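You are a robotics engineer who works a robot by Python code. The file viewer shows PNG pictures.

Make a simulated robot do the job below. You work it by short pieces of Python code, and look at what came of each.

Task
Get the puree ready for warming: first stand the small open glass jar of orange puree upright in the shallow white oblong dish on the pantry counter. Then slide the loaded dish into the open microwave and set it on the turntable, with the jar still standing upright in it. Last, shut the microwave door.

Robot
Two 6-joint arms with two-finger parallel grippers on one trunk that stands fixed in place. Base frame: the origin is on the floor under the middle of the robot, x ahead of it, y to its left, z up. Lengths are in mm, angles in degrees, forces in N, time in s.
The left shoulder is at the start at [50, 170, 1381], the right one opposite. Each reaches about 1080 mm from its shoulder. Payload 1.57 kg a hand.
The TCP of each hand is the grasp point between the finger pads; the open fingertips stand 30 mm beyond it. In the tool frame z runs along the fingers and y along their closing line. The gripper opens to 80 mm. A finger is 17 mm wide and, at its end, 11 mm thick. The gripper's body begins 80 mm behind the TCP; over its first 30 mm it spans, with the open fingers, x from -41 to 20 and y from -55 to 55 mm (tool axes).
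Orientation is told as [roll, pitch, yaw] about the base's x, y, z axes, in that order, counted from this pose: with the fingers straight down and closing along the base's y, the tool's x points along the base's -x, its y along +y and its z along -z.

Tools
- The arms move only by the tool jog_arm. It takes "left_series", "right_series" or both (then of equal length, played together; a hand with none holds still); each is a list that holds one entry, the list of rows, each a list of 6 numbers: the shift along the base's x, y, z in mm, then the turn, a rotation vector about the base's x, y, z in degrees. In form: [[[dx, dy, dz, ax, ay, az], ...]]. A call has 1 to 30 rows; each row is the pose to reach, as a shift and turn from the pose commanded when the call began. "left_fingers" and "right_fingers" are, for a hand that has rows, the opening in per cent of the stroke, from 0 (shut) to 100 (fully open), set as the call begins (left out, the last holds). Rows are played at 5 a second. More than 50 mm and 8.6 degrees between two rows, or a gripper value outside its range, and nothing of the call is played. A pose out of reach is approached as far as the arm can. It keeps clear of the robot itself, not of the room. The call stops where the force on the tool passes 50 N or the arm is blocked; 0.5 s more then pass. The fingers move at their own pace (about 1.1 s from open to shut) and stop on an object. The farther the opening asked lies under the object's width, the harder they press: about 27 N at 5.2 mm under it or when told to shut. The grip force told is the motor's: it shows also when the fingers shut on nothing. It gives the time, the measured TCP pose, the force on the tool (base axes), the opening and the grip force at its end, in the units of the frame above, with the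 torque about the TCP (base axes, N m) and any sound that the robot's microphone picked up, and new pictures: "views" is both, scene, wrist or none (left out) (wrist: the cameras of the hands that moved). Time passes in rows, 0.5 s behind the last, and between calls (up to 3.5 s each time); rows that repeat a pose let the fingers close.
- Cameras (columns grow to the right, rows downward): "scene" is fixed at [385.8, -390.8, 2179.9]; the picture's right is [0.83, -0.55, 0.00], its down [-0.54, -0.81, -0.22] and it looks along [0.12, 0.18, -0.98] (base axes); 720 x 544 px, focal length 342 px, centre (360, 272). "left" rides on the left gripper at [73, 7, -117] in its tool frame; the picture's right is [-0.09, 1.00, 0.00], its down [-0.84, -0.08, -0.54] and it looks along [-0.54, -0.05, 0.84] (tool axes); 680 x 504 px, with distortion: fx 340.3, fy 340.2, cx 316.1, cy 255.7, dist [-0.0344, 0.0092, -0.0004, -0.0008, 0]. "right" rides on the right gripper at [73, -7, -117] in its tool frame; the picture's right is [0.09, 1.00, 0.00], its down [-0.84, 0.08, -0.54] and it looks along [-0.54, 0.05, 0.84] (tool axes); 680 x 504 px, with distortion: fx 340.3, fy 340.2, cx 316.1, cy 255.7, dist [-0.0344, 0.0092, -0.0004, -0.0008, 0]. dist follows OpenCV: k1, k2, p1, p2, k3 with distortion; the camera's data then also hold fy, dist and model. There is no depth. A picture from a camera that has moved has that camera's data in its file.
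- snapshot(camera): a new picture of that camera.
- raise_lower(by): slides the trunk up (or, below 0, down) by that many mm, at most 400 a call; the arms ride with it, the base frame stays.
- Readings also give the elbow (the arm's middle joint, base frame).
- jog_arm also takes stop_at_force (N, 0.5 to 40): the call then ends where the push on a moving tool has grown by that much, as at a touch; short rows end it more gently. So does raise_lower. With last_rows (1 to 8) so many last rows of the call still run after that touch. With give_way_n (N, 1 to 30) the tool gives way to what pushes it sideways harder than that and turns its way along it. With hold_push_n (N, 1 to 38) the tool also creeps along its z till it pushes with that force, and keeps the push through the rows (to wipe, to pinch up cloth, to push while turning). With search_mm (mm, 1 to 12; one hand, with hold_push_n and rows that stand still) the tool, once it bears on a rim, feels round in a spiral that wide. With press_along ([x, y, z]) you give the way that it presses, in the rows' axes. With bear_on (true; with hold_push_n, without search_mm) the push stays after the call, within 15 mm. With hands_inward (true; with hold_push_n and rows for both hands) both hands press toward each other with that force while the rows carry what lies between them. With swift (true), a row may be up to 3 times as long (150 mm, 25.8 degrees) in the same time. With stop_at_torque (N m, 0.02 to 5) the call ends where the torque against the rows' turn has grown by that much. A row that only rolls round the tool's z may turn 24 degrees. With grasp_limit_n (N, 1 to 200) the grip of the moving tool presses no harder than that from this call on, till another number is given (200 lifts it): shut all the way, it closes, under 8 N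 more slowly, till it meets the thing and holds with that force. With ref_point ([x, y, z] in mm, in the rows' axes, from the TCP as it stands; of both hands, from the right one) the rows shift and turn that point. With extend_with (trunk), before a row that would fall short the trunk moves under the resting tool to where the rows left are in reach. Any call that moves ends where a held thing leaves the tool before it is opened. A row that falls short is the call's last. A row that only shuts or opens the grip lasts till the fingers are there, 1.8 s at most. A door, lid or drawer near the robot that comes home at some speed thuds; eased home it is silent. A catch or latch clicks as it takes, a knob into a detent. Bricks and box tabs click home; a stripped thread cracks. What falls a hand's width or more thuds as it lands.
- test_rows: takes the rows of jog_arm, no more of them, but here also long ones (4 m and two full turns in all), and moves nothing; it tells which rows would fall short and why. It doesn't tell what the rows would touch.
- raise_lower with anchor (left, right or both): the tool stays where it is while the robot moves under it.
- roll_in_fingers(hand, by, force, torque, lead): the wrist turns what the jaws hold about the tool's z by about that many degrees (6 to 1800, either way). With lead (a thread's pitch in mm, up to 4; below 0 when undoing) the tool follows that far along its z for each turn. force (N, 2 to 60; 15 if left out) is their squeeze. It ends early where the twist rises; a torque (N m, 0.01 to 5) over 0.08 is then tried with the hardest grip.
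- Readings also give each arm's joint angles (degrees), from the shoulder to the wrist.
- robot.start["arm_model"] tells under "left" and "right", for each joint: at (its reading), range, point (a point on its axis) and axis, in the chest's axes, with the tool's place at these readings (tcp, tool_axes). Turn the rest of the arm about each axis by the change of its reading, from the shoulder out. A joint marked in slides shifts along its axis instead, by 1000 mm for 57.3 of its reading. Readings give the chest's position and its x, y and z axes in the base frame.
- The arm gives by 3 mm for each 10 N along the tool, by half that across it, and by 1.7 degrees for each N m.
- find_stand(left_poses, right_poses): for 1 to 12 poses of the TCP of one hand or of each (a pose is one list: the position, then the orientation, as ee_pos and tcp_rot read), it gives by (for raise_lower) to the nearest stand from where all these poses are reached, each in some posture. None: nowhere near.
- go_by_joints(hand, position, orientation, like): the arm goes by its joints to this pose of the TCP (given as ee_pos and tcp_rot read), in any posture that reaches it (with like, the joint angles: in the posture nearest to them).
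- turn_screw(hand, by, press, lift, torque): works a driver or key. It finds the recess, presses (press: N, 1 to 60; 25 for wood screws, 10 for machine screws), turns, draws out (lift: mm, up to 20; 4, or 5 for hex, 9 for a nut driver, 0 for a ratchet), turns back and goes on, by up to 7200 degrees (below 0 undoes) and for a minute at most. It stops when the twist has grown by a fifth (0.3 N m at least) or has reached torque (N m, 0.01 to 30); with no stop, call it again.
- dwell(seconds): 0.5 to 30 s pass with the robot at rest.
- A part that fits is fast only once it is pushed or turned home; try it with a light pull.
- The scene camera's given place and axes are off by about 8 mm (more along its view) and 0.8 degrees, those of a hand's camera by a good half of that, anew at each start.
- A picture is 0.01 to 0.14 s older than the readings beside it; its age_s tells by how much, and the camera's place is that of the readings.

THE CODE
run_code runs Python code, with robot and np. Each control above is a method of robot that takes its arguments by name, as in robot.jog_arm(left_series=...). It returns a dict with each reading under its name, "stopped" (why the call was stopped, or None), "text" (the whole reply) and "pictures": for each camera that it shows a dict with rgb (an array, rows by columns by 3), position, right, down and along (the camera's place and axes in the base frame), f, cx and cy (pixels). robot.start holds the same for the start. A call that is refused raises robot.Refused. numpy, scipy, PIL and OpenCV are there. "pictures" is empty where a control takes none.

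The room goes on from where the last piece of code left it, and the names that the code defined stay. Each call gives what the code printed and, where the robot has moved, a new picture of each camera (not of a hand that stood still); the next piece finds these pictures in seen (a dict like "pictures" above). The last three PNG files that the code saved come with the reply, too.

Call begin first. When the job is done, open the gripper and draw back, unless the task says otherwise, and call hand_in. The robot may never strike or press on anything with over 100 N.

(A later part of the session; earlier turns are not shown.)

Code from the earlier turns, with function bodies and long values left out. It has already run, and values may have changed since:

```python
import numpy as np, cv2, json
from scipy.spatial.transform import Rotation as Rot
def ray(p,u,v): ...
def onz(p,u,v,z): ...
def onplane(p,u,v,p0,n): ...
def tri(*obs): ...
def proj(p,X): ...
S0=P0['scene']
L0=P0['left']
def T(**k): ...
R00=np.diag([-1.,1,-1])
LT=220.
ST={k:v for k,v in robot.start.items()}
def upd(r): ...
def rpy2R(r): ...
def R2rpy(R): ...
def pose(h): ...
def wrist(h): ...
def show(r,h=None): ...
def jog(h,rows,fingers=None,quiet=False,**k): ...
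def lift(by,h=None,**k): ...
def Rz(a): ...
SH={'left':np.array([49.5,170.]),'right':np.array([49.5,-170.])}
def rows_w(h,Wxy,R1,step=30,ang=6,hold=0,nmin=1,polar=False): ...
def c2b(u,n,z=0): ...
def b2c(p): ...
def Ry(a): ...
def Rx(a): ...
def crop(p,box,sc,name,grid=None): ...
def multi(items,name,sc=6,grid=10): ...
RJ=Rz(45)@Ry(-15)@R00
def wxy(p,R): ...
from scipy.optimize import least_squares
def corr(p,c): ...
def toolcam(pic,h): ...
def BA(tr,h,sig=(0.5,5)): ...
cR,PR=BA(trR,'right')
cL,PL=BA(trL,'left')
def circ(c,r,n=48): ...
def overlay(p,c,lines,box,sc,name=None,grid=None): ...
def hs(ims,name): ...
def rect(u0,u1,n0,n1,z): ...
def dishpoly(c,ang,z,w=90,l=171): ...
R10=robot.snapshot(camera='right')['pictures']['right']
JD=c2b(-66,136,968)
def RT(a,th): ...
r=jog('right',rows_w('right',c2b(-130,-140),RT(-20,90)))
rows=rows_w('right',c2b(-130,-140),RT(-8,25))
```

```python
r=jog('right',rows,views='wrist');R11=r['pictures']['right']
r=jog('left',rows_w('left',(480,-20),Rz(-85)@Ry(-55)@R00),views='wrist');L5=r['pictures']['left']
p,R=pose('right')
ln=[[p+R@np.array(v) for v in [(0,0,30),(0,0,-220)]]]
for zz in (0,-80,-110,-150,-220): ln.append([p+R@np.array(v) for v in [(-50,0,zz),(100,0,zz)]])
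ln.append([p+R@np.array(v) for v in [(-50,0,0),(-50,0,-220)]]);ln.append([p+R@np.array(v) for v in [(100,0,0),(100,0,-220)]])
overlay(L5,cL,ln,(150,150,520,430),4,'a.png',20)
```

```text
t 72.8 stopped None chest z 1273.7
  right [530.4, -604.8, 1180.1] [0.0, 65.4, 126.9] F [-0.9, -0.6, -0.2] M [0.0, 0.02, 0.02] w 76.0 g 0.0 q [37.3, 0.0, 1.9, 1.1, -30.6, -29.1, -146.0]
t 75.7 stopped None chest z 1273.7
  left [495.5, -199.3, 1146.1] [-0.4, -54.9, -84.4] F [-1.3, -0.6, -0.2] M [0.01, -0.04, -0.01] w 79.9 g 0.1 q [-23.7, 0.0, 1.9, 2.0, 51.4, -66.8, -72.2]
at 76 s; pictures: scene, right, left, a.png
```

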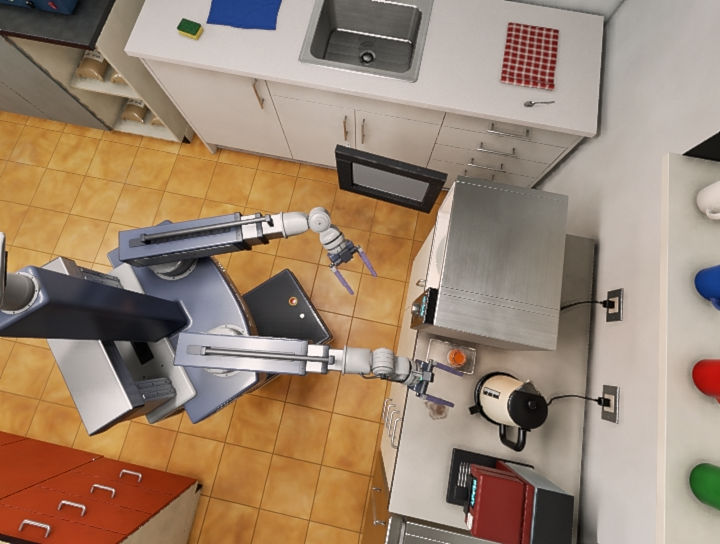

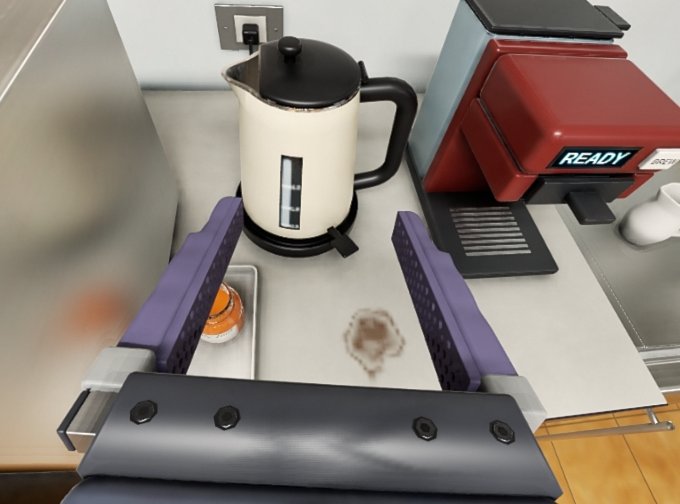

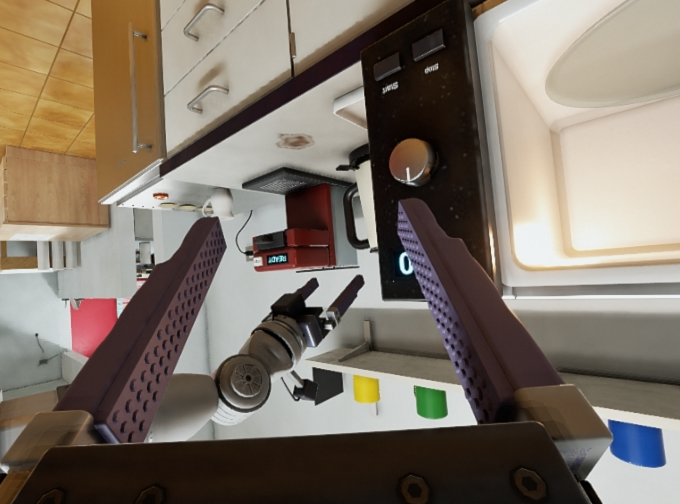

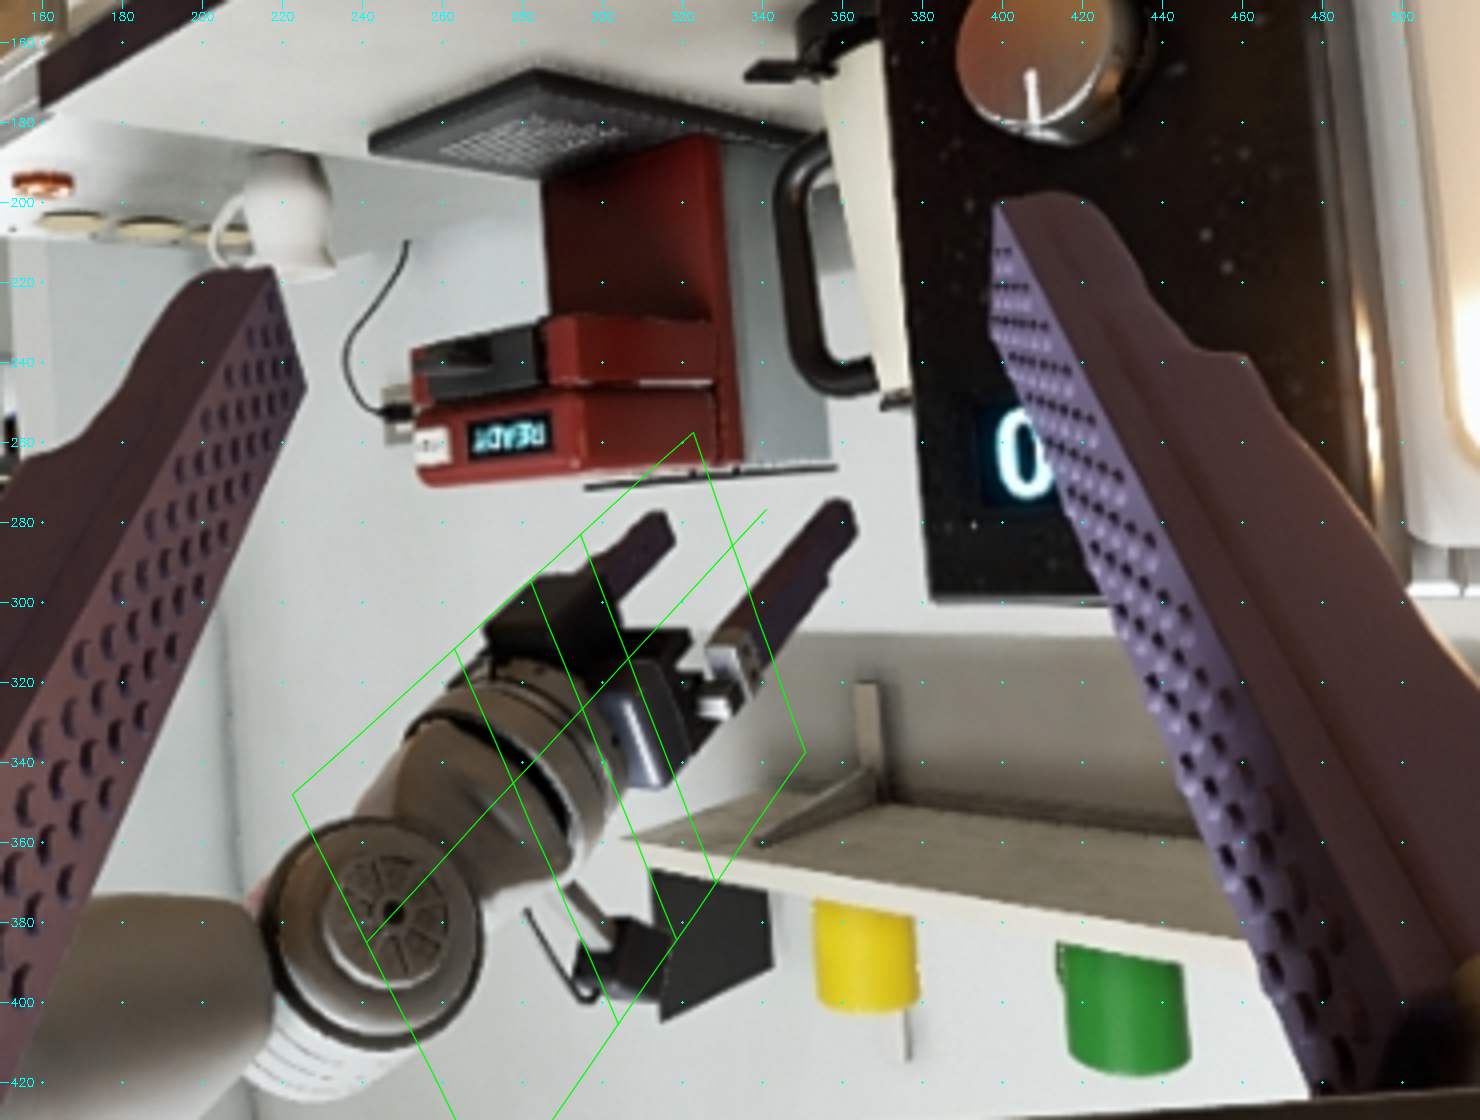

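```python
r=jog('left',rows_w('left',(470,60),Rz(-20)@R00,polar=True))
r=jog('left',rows_w('left',SH['left']+425*np.array([np.cos(1.1),np.sin(1.1)]),Rz(60)@R00,polar=True))
lift(100,'right')
r=jog('right',rows_w('right',c2b(270,-370),RT(0,25),polar=True),views='both');R12=r['pictures']['right']
```

```text
t 79.0 stopped None chest z 1273.7
  left [470.9, 62.2, 1053.3] [-0.3, 0.0, -20.4] F [0.2, 0.0, 0.2] M [0.02, -0.04, -0.01] w 79.9 g 0.1 q [-14.2, 0.0, 0.9, 1.0, 0.3, -90.0, -6.2]
t 83.6 stopped None chest z 1272.7
  left [240.1, 548.2, 1052.3] [-0.1, -0.1, 59.8] F [-0.3, 0.0, 1.2] M [-0.01, 0.0, -0.01] w 79.9 g 0.1 q [63.2, 0.0, 0.6, 0.7, 0.0, -89.9, -3.3]
t 85.3 stopped None chest z 1373.4
  right [529.8, -604.0, 1280.2] [0.0, 65.4, 126.9] F [0.3, 0.0, -0.3] M [0.01, 0.0, 0.01] w 76.0 g 0.0 q [37.3, 0.0, 1.9, 1.2, -30.5, -29.0, -146.1]
t 90.0 stopped None chest z 1371.0
  right [672.6, -142.5, 1279.0] [0.5, 65.0, 135.4] F [0.3, -0.9, 0.8] M [-0.05, -0.02, 0.0] w 76.0 g 0.1 q [-19.2, 0.0, 3.5, 2.8, -62.6, -66.8, -101.7]
at 90 s; pictures: scene, right, left
```

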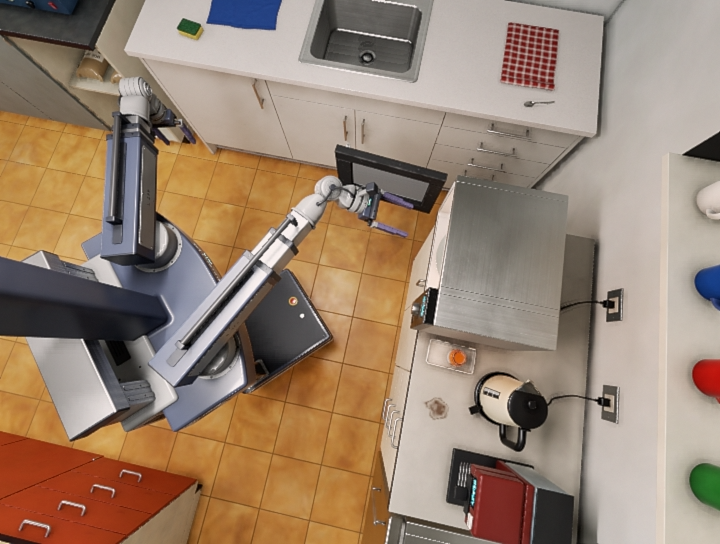

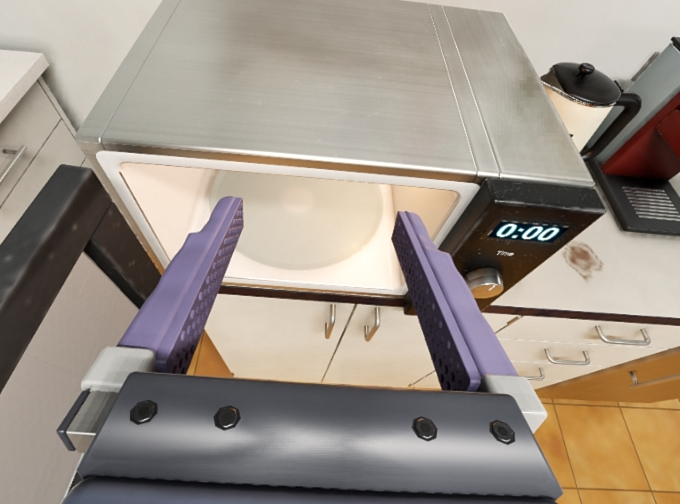

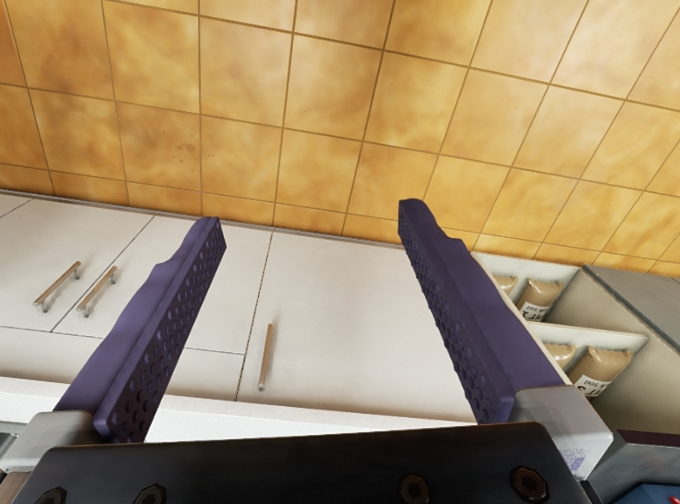

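```python
lift(-170,'right');R13=robot.snapshot(camera='right')['pictures']['right']
r=jog('right',rows_w('right',c2b(270,-370),RT(0,5)),views='wrist');R14=r['pictures']['right']
lift(-150,'right');R15=robot.snapshot(camera='right')['pictures']['right']
crop(R12,(60,120,620,340),2.8,'a.png',20)
crop(R13,(60,0,620,260),2.8,'b.png',20)
crop(R14,(60,60,620,340),2.8,'c.png',20)
```

```text
t 92.5 stopped None chest z 1204.1
  right [673.3, -141.6, 1110.3] [-0.2, 64.8, 135.0] F [-0.2, 0.9, 0.4] M [0.01, 0.01, 0.0] w 76.0 g 0.0 q [-19.1, 0.0, 3.5, 2.8, -62.3, -66.7, -101.7]
t 93.8 stopped None chest z 1204.0
  right [684.5, -156.0, 1183.1] [0.8, 84.9, 135.8] F [0.5, 0.0, 0.4] M [0.01, -0.02, -0.02] w 76.0 g 0.0 q [-19.2, 0.0, 3.4, 2.8, -84.3, -64.3, -92.5]
t 96.1 stopped None chest z 1053.1
  right [684.0, -157.6, 1033.3] [0.7, 84.9, 135.7] F [-0.2, -0.8, 0.4] M [0.01, 0.0, 0.03] w 76.0 g 0.0 q [-19.3, 0.0, 3.4, 2.8, -84.3, -64.4, -92.5]
at 96 s; pictures: scene, right, left, a.png, b.png, c.png
```

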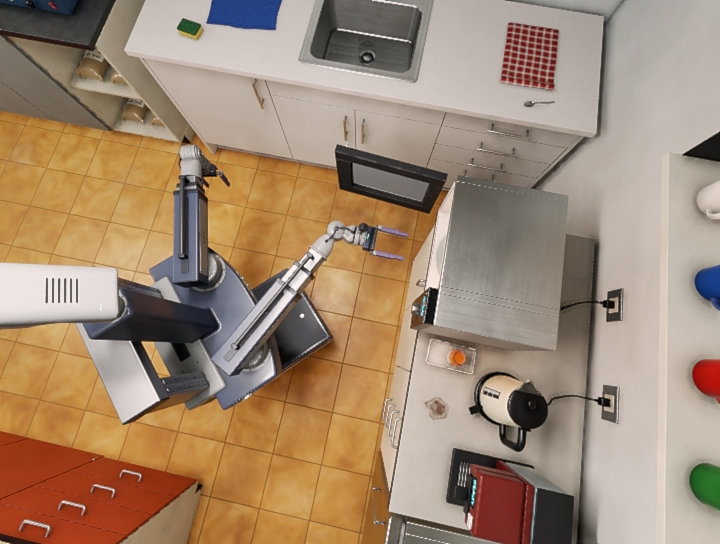

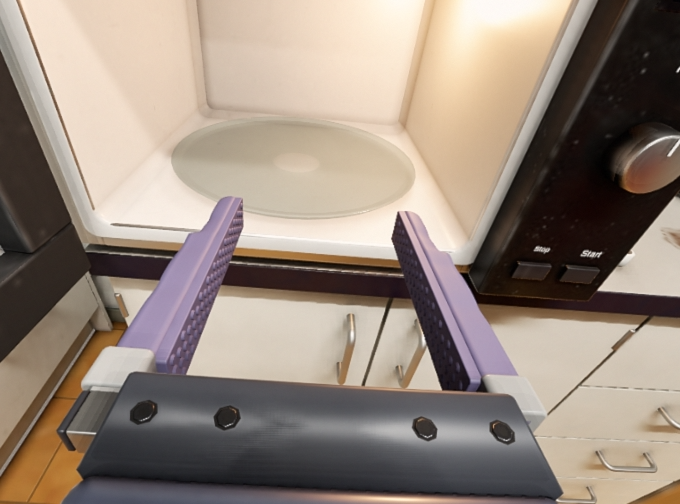

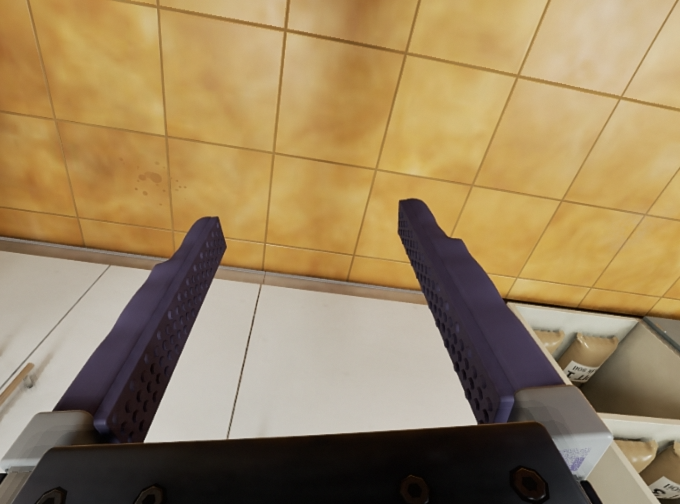

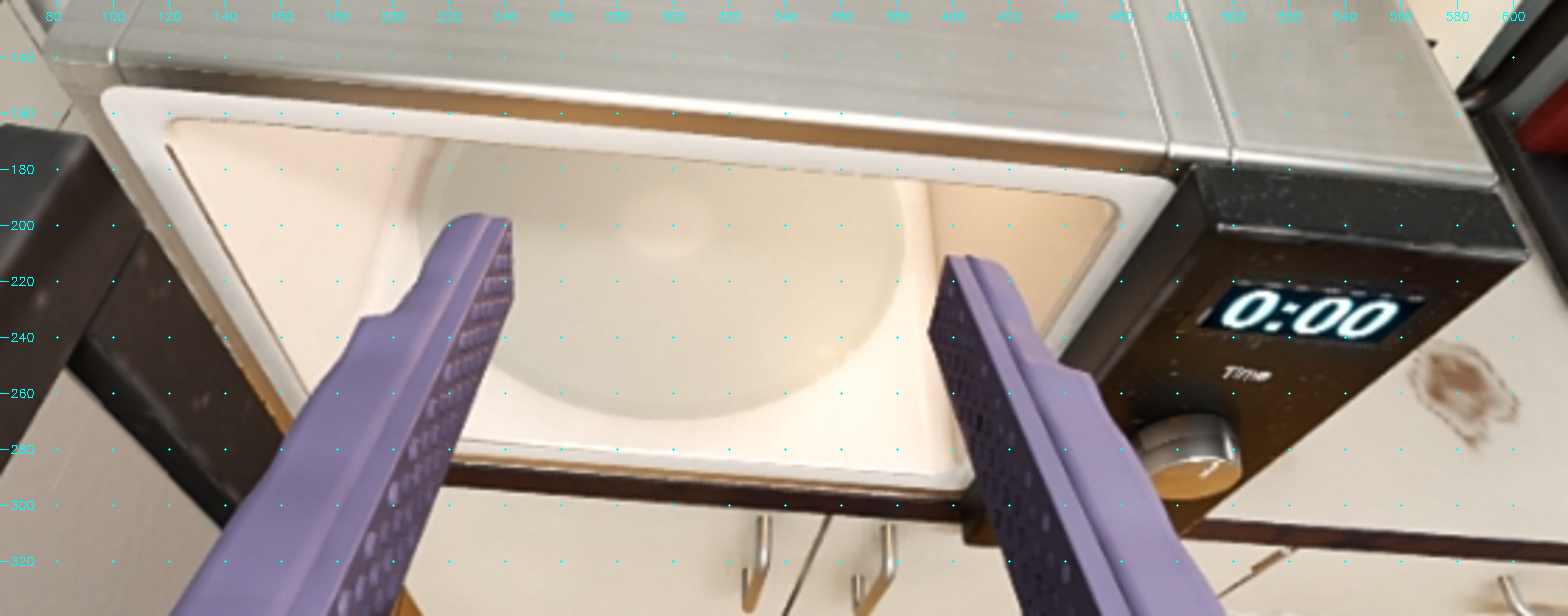

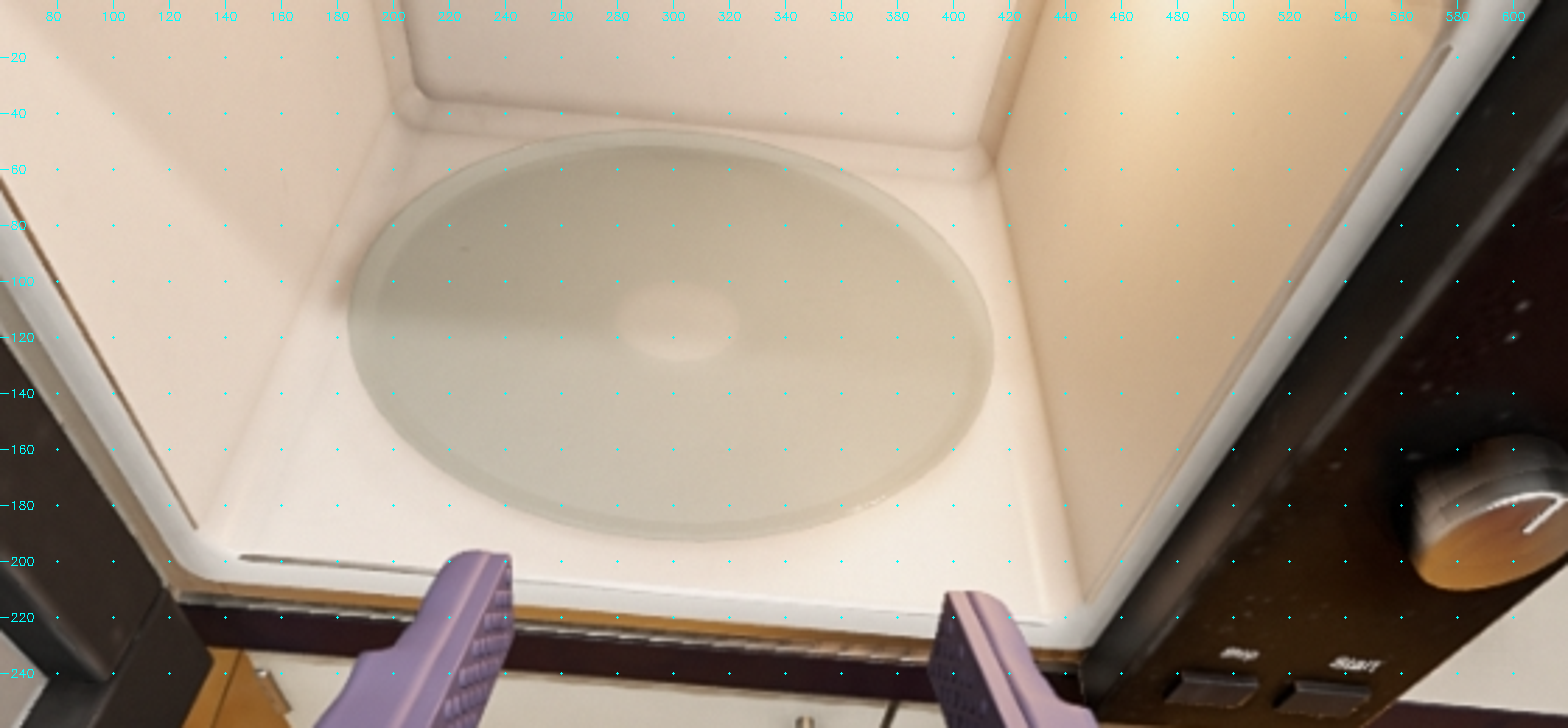

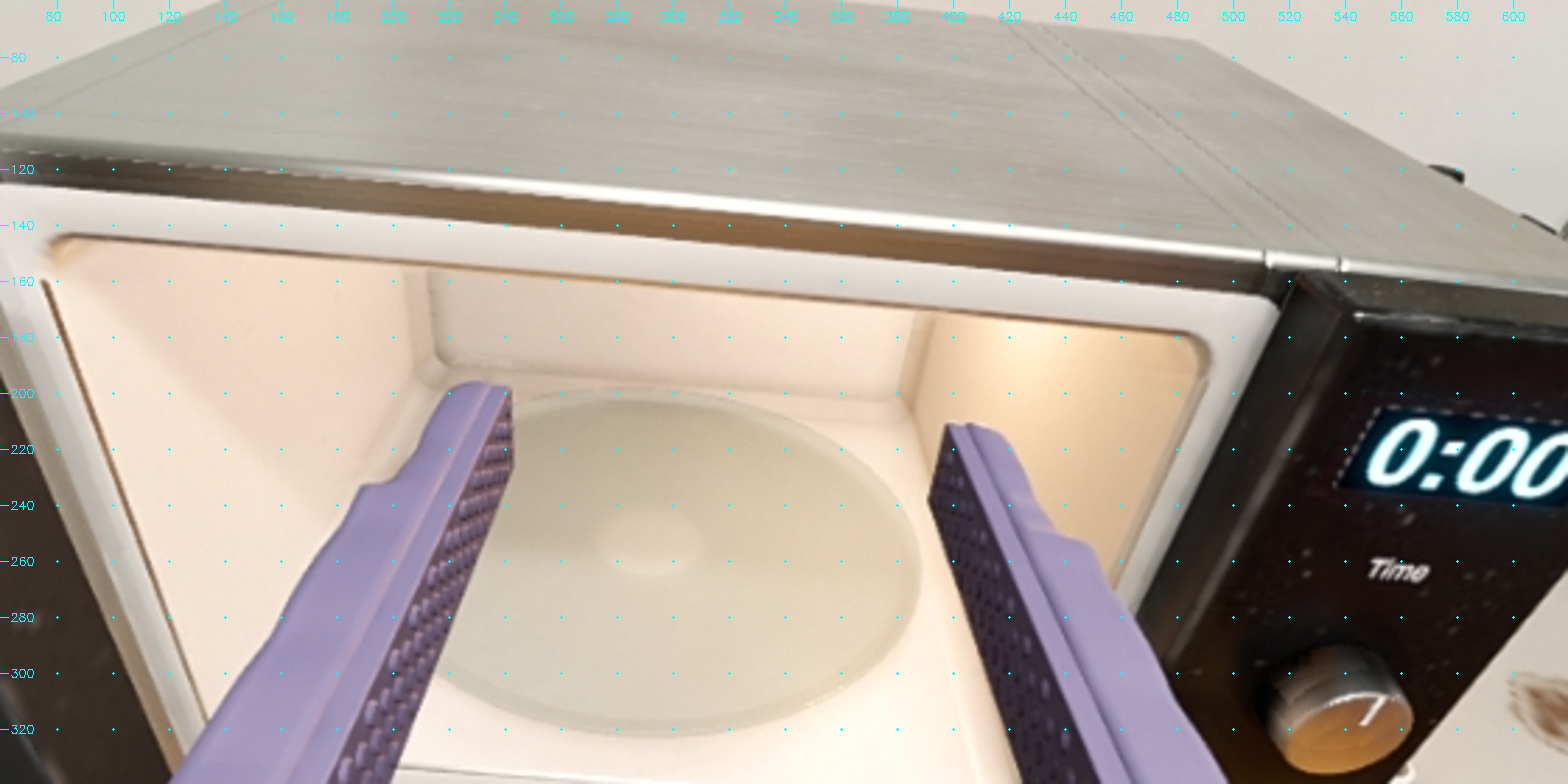

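```python
C=lambda p:corr(p,cR)
def t3(name,*obs):
    X,e=tri(*[(C(p),u,v) for p,u,v in obs]);print(name,b2c(X),e);return X
HUB=t3('hub',(R12,297,198.5),(R13,302,114.5),(R14,292,253),(R15,297.5,162))
t3('open top left',(R12,120,163),(R14,79,145))
t3('open top right',(R12,457.5,192),(R14,490,181))
t3('sill left mark',(R13,145.5,198.3),(R15,111.5,223.5))
t3('left mark top',(R12,119.3,171),(R14,74.5,159.5))
t3('knob mark',(R12,494.5,284.5),(R13,615.5,177.5),(R14,552.5,309))
t3('panel top left',(R12,494,200.5),(R14,541,172))
t3('start',(R13,543,236.5),(R15,592,254))
t3('back corner',(R13,210,33.5),(R14,217,189),(R15,211,107))
t3('win corner',(R13,76,243),(R15,2,250))
def ell(p,pts):return [(C(p),u,v) for u,v in pts]
E=ell(R13,[(184,112),(414.5,125),(295,45.5),(306,193),(200,77),(380,176)])+ell(R14,[(388.5,261),(295,322.5),(290,197),(360,301)])+ell(R12,[(298,269.5),(382.5,205),(209,196)])+ell(R15,[(172,158),(414.5,175),(305,218.5),(292,118)])
def f(x): return [np.linalg.norm(onz(p,u,v,x[2])[:2]-x[:2])-x[3] for p,u,v in E]
s=least_squares(f,[*HUB,140]);print('turntable',b2c(s.x[:3]),s.x[3],s.fun)
TT=s.x[:3].copy()
print('door L',[b2c(onz(corr(L0,cL),u,v,915)) for u,v in [(504,106),(258,322)]])
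print('door S',[b2c(onz(S0,u,v,1190)) for u,v in [(336,145),(335,152),(447.5,173.5),(445,182)]])
print('door R12',[b2c(onz(C(R12),u,v,1190)) for u,v in [(60,164),(90,168),(0,238),(0,320)]])
```

```text
hub [292.3 150.9 940.6] [0.7 1.8 1.1 0.5]
open top left [ 457.6  -11.5 1160.9] [0.5 0.5]
open top right [ 126.   -12.6 1161. ] [0.4 0.4]
sill left mark [454.  -12.6 937.7] [0.3 0.3]
left mark top [ 465.1  -10.3 1147.8] [0.6 0.6]
knob mark [  51.1  -63.7 1069.8] [1.6 1.8 0.3]
panel top left [ 107.6  -40.8 1183.9] [1. 1.]
start [ 35.5 -45.9 969.3] [1.2 1.2]
back corner [445.8 309.4 954.8] [2.5 0.3 2.3]
win corner [482.8 -92.1 965.5] [0.1 0.1]
turntable [293.9 158.8 948. ] 153.5406316826272 [ 0.3 -1.5 -0.6  1.6  0.1  0.7  0.6  1.2  2.5 -4.9  2.2  1.  -2.9 -0.4 -0.6  0.7 -0. ]
door L [array([ 494.9, -412.7,  915. ]), array([466.2, -20.4, 915. ])]
door S [array([ 505.7, -400.7, 1190. ]), array([ 480.5, -398.5, 1190. ]), array([ 477.9,  -33. , 1190. ]), array([ 447.2,  -36.4, 1190. ])]
door R12 [array([ 484.4,  -46.7, 1190. ]), array([ 458.6,  -48.6, 1190. ]), array([ 494.6, -123. , 1190. ]), array([ 463.7, -183. , 1190. ])]
at 96 s; pictures: none, as the robot has not moved
```

```python
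SR=b2c([*SH['right'],0])[:2];print(SR)
def ef(a):
    a=np.radians(a);return np.array([np.sin(a),np.cos(a)]),np.array([np.cos(a),-np.sin(a)])
def polypts(P,k=30):
    P=np.array(P,float);return np.vstack([np.linspace(P[i],P[(i+1)%len(P)],k) for i in range(len(P))])
def boxd(Q,u0,u1,n0,n1):
    return np.hypot(np.maximum(np.maximum(u0-Q[:,0],Q[:,0]-u1),0),np.maximum(np.maximum(n0-Q[:,1],Q[:,1]-n1),0)).min()
def clear(w,a):
    e,f=ef(a);w=np.array(w,float)
    Q=np.vstack([polypts([w+x*e+y*f for x,y in[(157,-3),(327,-3),(327,88),(157,88)]]),polypts([w+x*e+y*f for x,y in[(-45,-55),(160,-55),(160,55),(-45,55)]])])
    return dict(body=boxd(Q,0,120,-12,340),panel=boxd(Q,0,110,-48,0),knob=boxd(Q,23,80,-68,0),door=boxd(Q,458,520,-420,340),kettle=np.hypot(*(Q-[-175,305]).T).min()-92,lever=np.hypot(*(Q-[-224,200]).T).min()-15,coffee=boxd(Q,-560,-360,120,500))
def pol(az,r): return SR+r*ef(az)[0]
WP=[(11,477,-2.3),(10,450,-8),(11,420,-22),(18,412,-45),(28,412,-62),(40,412,-63),(50,412,-53),(60,425,-38),(66,460,-18),(66.7,480,0)]
from scipy.interpolate import PchipInterpolator
def densify(WP,ds=8):
    WP=np.array(WP,float);F=PchipInterpolator(np.arange(len(WP)),WP);t=np.linspace(0,len(WP)-1,2000);V=F(t)
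    D=np.array([np.r_[pol(v[0],v[1])+250*ef(v[2])[0],pol(v[0],v[1])] for v in V])
    s=np.r_[0,np.cumsum(np.maximum(np.linalg.norm(np.diff(D[:,:2],axis=0),axis=1),np.linalg.norm(np.diff(D[:,2:],axis=0),axis=1)))]
    return (lambda x:F(np.interp(x,s,t))),s[-1]
PF,PLEN=densify(WP);print(PLEN)
for x in np.linspace(0,PLEN,25):
    az,r_,a=PF(x);c=clear(pol(az,r_),a);k=min(c,key=c.get);print(round(x),pol(az,r_),round(a),'rel',round(a-az),k,round(c[k]))
```

```text
[-189.9 -590.1]
791.2880676949966
0 [ -98.8 -121.8] -2 rel -13 body 17
33 [-109.9 -139.7] -6 rel -16 kettle 31
66 [-112.6 -157.1] -11 rel -21 lever 43
99 [-111.8 -171.6] -17 rel -28 lever 46
132 [-106.7 -180.3] -25 rel -36 lever 52
165 [ -89.9 -188.2] -34 rel -48 lever 57
198 [ -68.5 -196.2] -43 rel -60 lever 82
231 [ -46.2 -204. ] -51 rel -71 knob 94
264 [ -24.6 -212.7] -58 rel -81 knob 93
297 [   0.7 -224.8] -62 rel -89 knob 94
330 [  29.1 -241.1] -63 rel -95 panel 82
363 [  56.1 -259.6] -63 rel -100 panel 76
396 [  81.7 -280.2] -63 rel -104 knob 74
429 [ 104.9 -302.2] -59 rel -104 knob 70
462 [ 124.5 -323.8] -53 rel -103 knob 57
495 [ 143.7 -344.7] -48 rel -102 panel 39
528 [ 161.7 -362.3] -44 rel -101 knob 14
560 [ 177.4 -376.9] -38 rel -98 knob 0
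593 [ 192.  -387.3] -33 rel -95 knob 2
626 [ 206.4 -394.9] -28 rel -92 knob 21
659 [ 219.7 -400.6] -23 rel -88 knob 34
692 [ 230.4 -403. ] -18 rel -84 panel 48
725 [ 238.4 -402.5] -12 rel -79 panel 67
758 [ 245.5 -401.7] -6 rel -73 panel 101
791 [ 251.  -400.2] 0 rel -67 door 119
at 96 s; pictures: none, as the robot has not moved
```

```python
WP=[(11,477,-2.3),(10,445,-7),(11,418,-20),(18,412,-44),(28,412,-62),(42,412,-63),(56,412,-53),(66,420,-42),(69,440,-29),(68.5,465,-14),(66.7,480,0)]
PF,PLEN=densify(WP);print(PLEN)
for x in np.linspace(0,PLEN,25):
    az,r_,a=PF(x);c=clear(pol(az,r_),a);k=min(c,key=c.get);print(round(x),pol(az,r_),round(a),'rel',round(a-az),k,round(c[k]))
def path_rows(s0,s1,n,Rfix=np.eye(3),ease=True,th=25):
    p0,R0_=pose('right');zc=wrist('right')[2];rows=[]
    for i in range(1,n+1):
        t=i/n
        if ease:
            k=0.2;t=(t*t/(2*k) if t<k else (t-k/2 if t<1-k else (1-k)-(1-t)**2/(2*k)))/(1-k)
        az,r_,a=PF(s0+(s1-s0)*t);R=RT(a,th)@Rfix
        p=c2b(*pol(az,r_),zc)+LT*R[:,2]
        rows.append([*map(float,p-p0),*map(float,np.degrees(Rot.from_matrix(R@R0_.T).as_rotvec()))])
    return rows
lift(1115-ST['chest position'][2],'right')
r=jog('right',rows_w('right',c2b(251,-400),RT(0,25)),fingers=20)
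rows=path_rows(PLEN,100,30);T(right_series=[rows])
```

```text
818.5207468808327
0 [ -98.8 -121.8] -2 rel -13 body 17
34 [-110.7 -144.3] -5 rel -15 kettle 36
68 [-113.5 -163.6] -11 rel -21 lever 49
102 [-111.5 -177.2] -17 rel -28 lever 52
136 [-101.9 -184.2] -26 rel -39 lever 57
171 [ -82.  -191.6] -36 rel -51 lever 63
205 [ -59.5 -199.2] -45 rel -64 lever 91
239 [ -38.3 -207. ] -53 rel -75 knob 93
273 [ -15.9 -216.6] -60 rel -85 knob 93
307 [  12.4 -231.1] -62 rel -92 panel 91
341 [  41.2 -249. ] -63 rel -97 panel 77
375 [  68.5 -269.1] -63 rel -102 knob 75
409 [  94.1 -291.5] -63 rel -106 knob 78
443 [ 117.8 -316. ] -60 rel -108 knob 80
477 [ 139.4 -342.4] -56 rel -109 knob 74
512 [ 159.  -370.3] -51 rel -109 knob 64
546 [ 178.  -397.9] -47 rel -110 knob 50
580 [ 194.4 -419.9] -42 rel -108 knob 49
614 [ 207.8 -430. ] -36 rel -104 knob 46
648 [ 219.2 -432.8] -30 rel -99 knob 59
682 [ 228.  -429.1] -24 rel -93 knob 63
716 [ 236.6 -424.1] -19 rel -88 knob 68
750 [ 243.8 -418.7] -13 rel -81 panel 78
784 [ 248.7 -411. ] -7 rel -75 panel 105
819 [ 251.  -400.2] 0 rel -67 door 119
t 97.4 stopped None chest z 1115.5
  right [685.7, -156.7, 1094.4] [0.8, 84.9, 135.7] F [0.6, -0.8, 0.6] M [-0.03, -0.02, 0.0] w 76.0 g 0.0 q [-19.2, 0.0, 3.4, 2.8, -84.3, -64.4, -92.5]
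t 98.6 stopped None chest z 1115.5
  right [635.1, -134.3, 1022.9] [-0.2, 65.2, 134.8] F [-0.1, 0.2, 0.2] M [0.01, -0.02, 0.02] w 47.0 g 0.1 q [-21.6, 0.0, 2.5, 1.9, -63.2, -68.8, -100.2]
every row is in reach
at 99 s; pictures: scene, right, left
```

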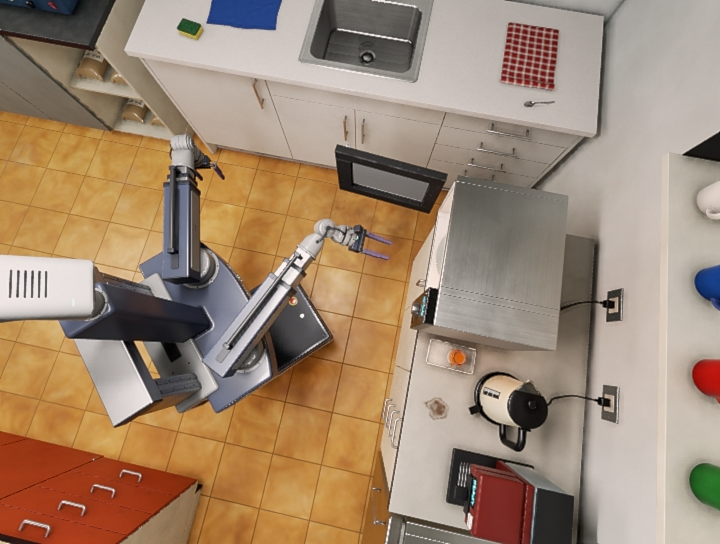

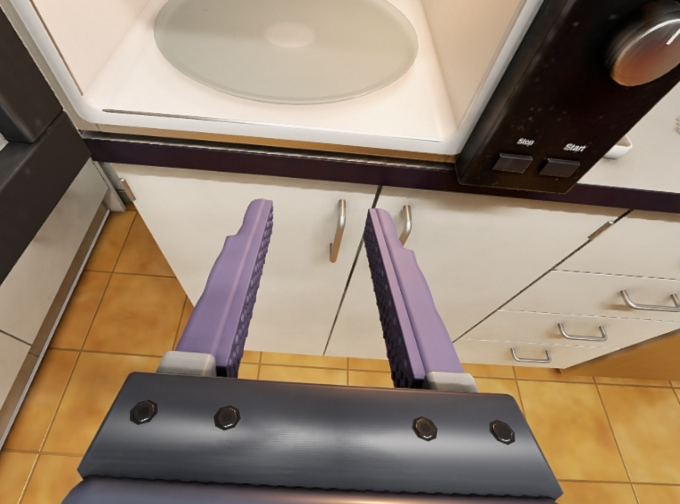

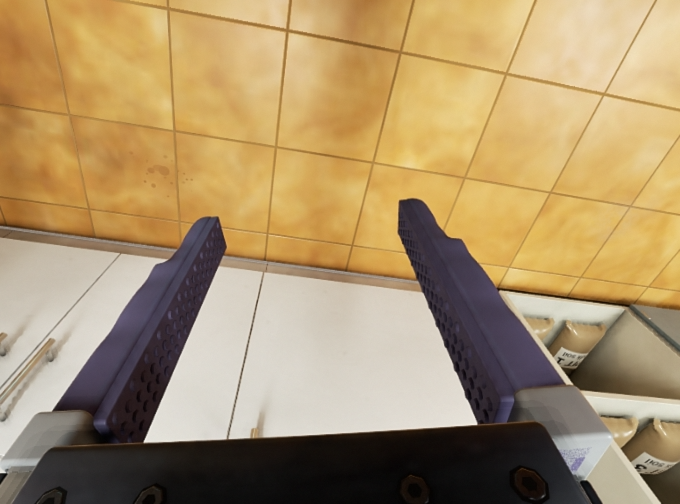

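```python
r=jog('right',path_rows(PLEN,480,22))
r=jog('right',path_rows(480,30,26),views='wrist');R16=r['pictures']['right']
print(b2c(pose('right')[0]))
overlay(R16,cR,[dishpoly((-65.7,119.7),-2.3,921.5,88.5,168),circ(JD,22.5)],(100,60,420,360),4,'a.png',20)
```

```text
t 104.3 stopped None chest z 1115.5
  right [421.7, -304.9, 1020.8] [0.1, 64.8, 79.9] F [0.1, 0.2, -0.3] M [0.02, -0.02, -0.04] w 16.4 g 0.1 q [-8.4, 0.0, 0.5, 0.2, -63.5, -106.9, -81.9]
t 110.0 stopped None chest z 1115.1
  right [551.4, -583.9, 1023.2] [0.2, 65.0, 130.2] F [-0.1, -0.2, 0.0] M [-0.01, 0.01, 0.05] w 16.4 g 0.0 q [34.9, 0.0, 1.7, 1.4, -29.1, -28.9, -147.7]
[-127.6   57.5 1023.2]
at 110 s; pictures: scene, right, a.png
```

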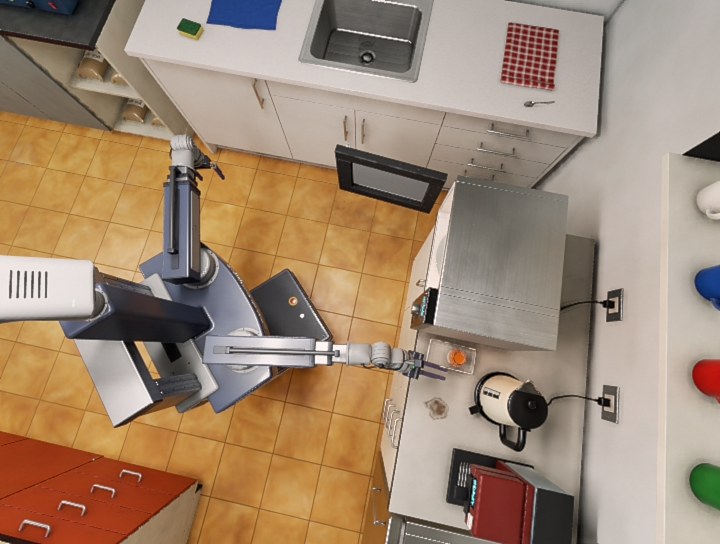

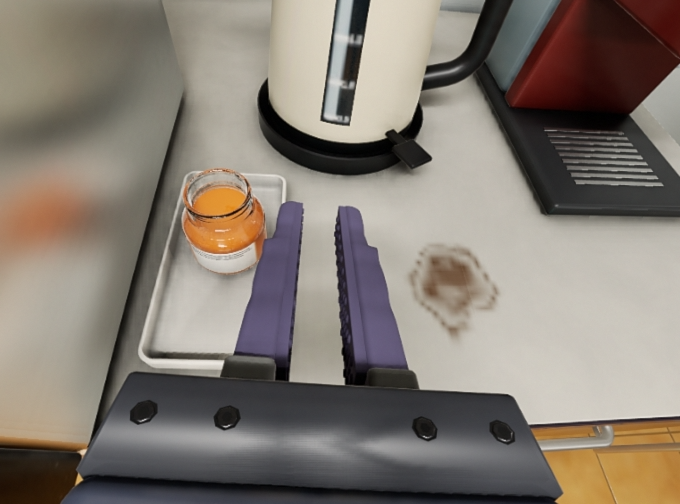

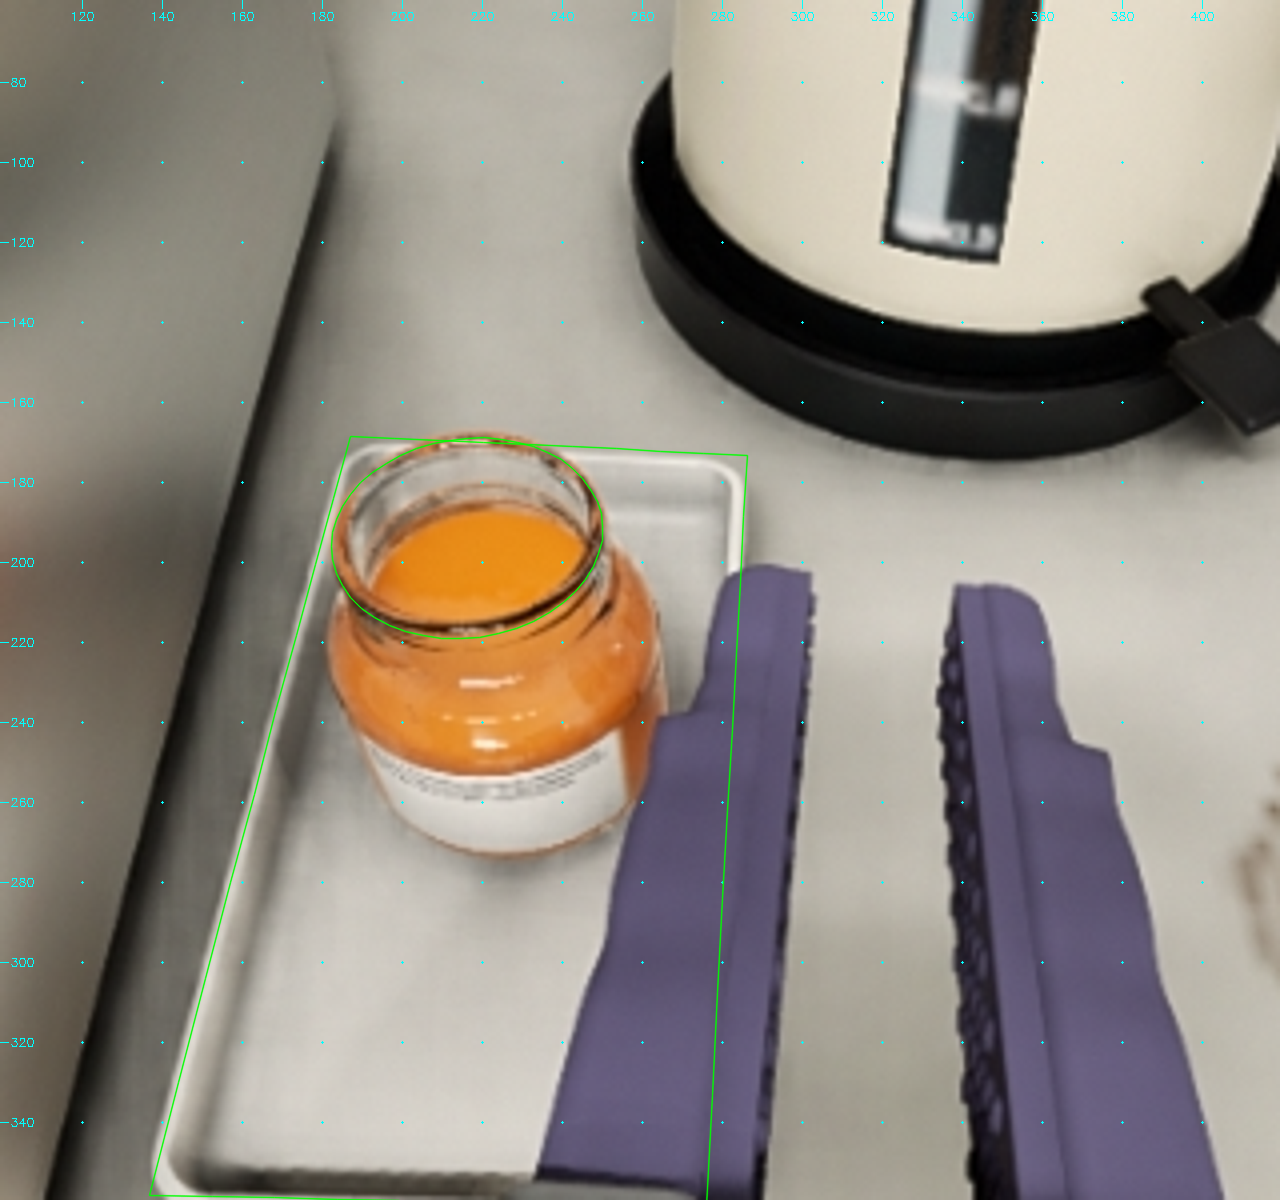

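```python
RD=RT(-2.3,25)
GD=c2b(-106.5,76,927.5)
r=jog('right',rows_w('right',wxy(GD,RD),RD,step=12,hold=3),fingers=16)
r=lift(958-pose('right')[0][2],'right',stop_at_force=4)
R17=robot.snapshot(camera='right')['pictures']['right']
print(b2c(pose('right')[0]))
overlay(R17,cR,[dishpoly((-65.7,119.7),-2.3,921.5,88.5,168),circ(JD,22.5)],(150,40,420,380),4,'a.png',20)
```

```text
t 111.2 stopped None chest z 1115.1
  right [578.5, -582.0, 1022.4] [0.3, 65.0, 132.8] F [-0.5, -0.6, 0.2] M [-0.01, -0.01, 0.01] w 12.9 g 0.0 q [33.8, 0.0, 2.3, 2.0, -26.9, -28.2, -150.2]
t 115.7 stopped None chest z 1050.1
  right [579.9, -582.0, 958.6] [0.3, 65.0, 132.7] F [-0.3, -0.2, -0.2] M [-0.01, 0.01, 0.0] w 12.9 g 0.1 q [33.9, 0.0, 2.3, 2.0, -26.8, -28.2, -150.3]
[-106.1   76.3  958.6]
at 116 s; pictures: scene, right, left, a.png
```

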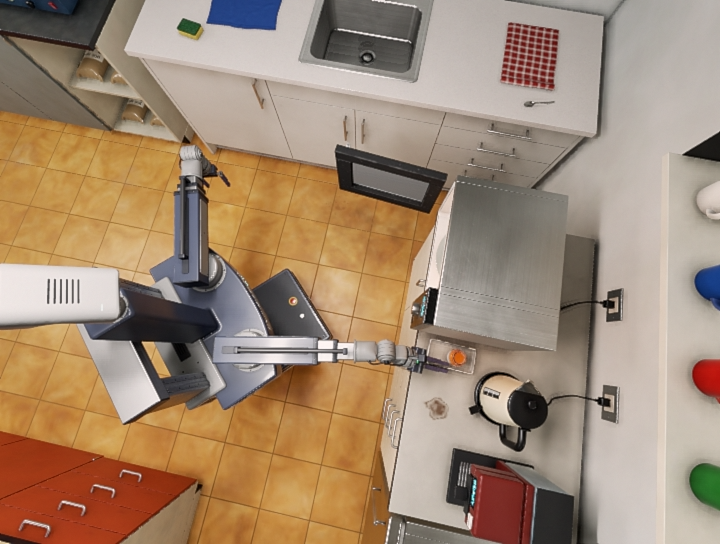

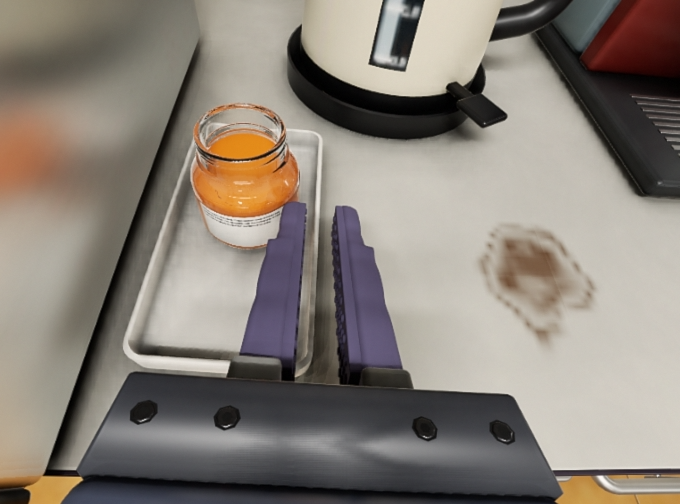

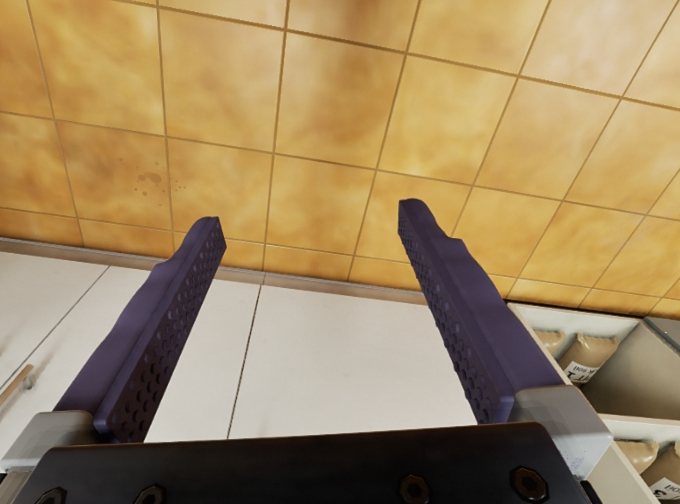

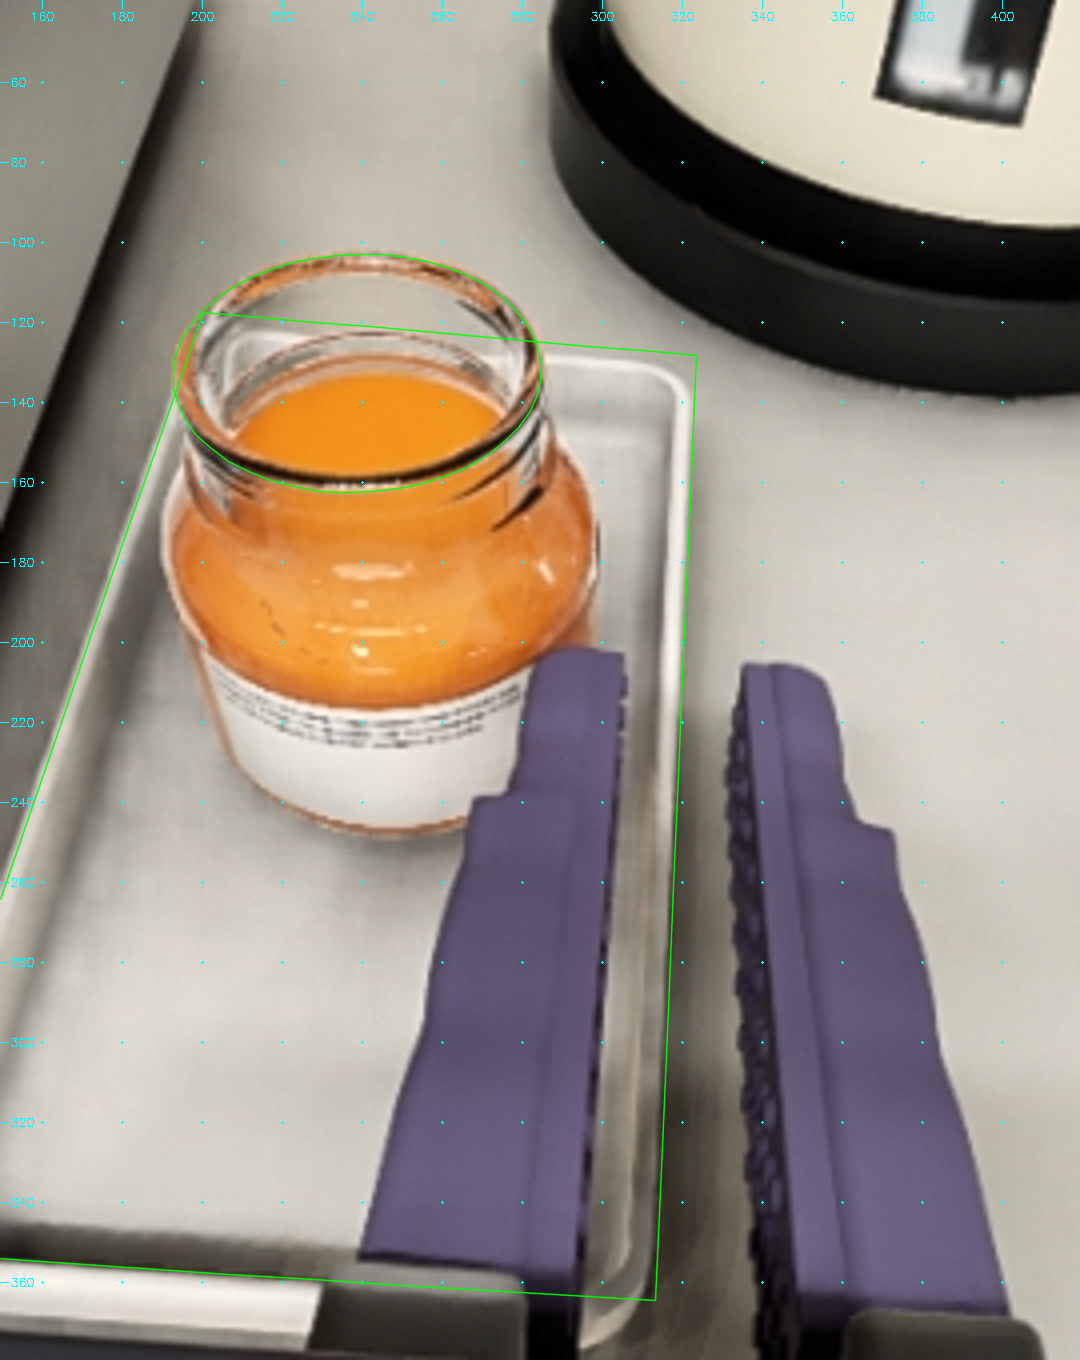

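```python
r=lift(932-pose('right')[0][2],'right',stop_at_force=3)
if not r['stopped']:
    r=lift(-10,'right',stop_at_force=3)
R18=robot.snapshot(camera='right')['pictures']['right']
print(b2c(pose('right')[0]))
overlay(R18,cR,[dishpoly((-65.7,119.7),-2.3,921.5,88.5,168),circ(JD,22.5)],(150,40,420,380),4,'a.png',20)
```

```text
t 117.9 stopped None chest z 1023.4
  right [578.8, -581.6, 932.2] [0.3, 64.9, 132.7] F [-0.4, 0.5, -0.3] M [-0.03, 0.03, 0.02] w 12.9 g 0.0 q [33.9, 0.0, 2.3, 2.0, -26.8, -28.2, -150.3]
t 119.2 stopped the force on the tool changed by as much as was asked; the commanded pose is now the measured one chest z 1017.2
  right [579.5, -582.0, 924.4] [0.2, 65.0, 132.7] F [0.7, -0.3, -0.2] M [0.02, 0.0, -0.02] w 12.9 g 0.1 q [33.8, 0.0, 2.3, 2.0, -26.9, -28.2, -150.2]
[-106.4   76.   924.4]
at 119 s; pictures: scene, right, left, a.png
```

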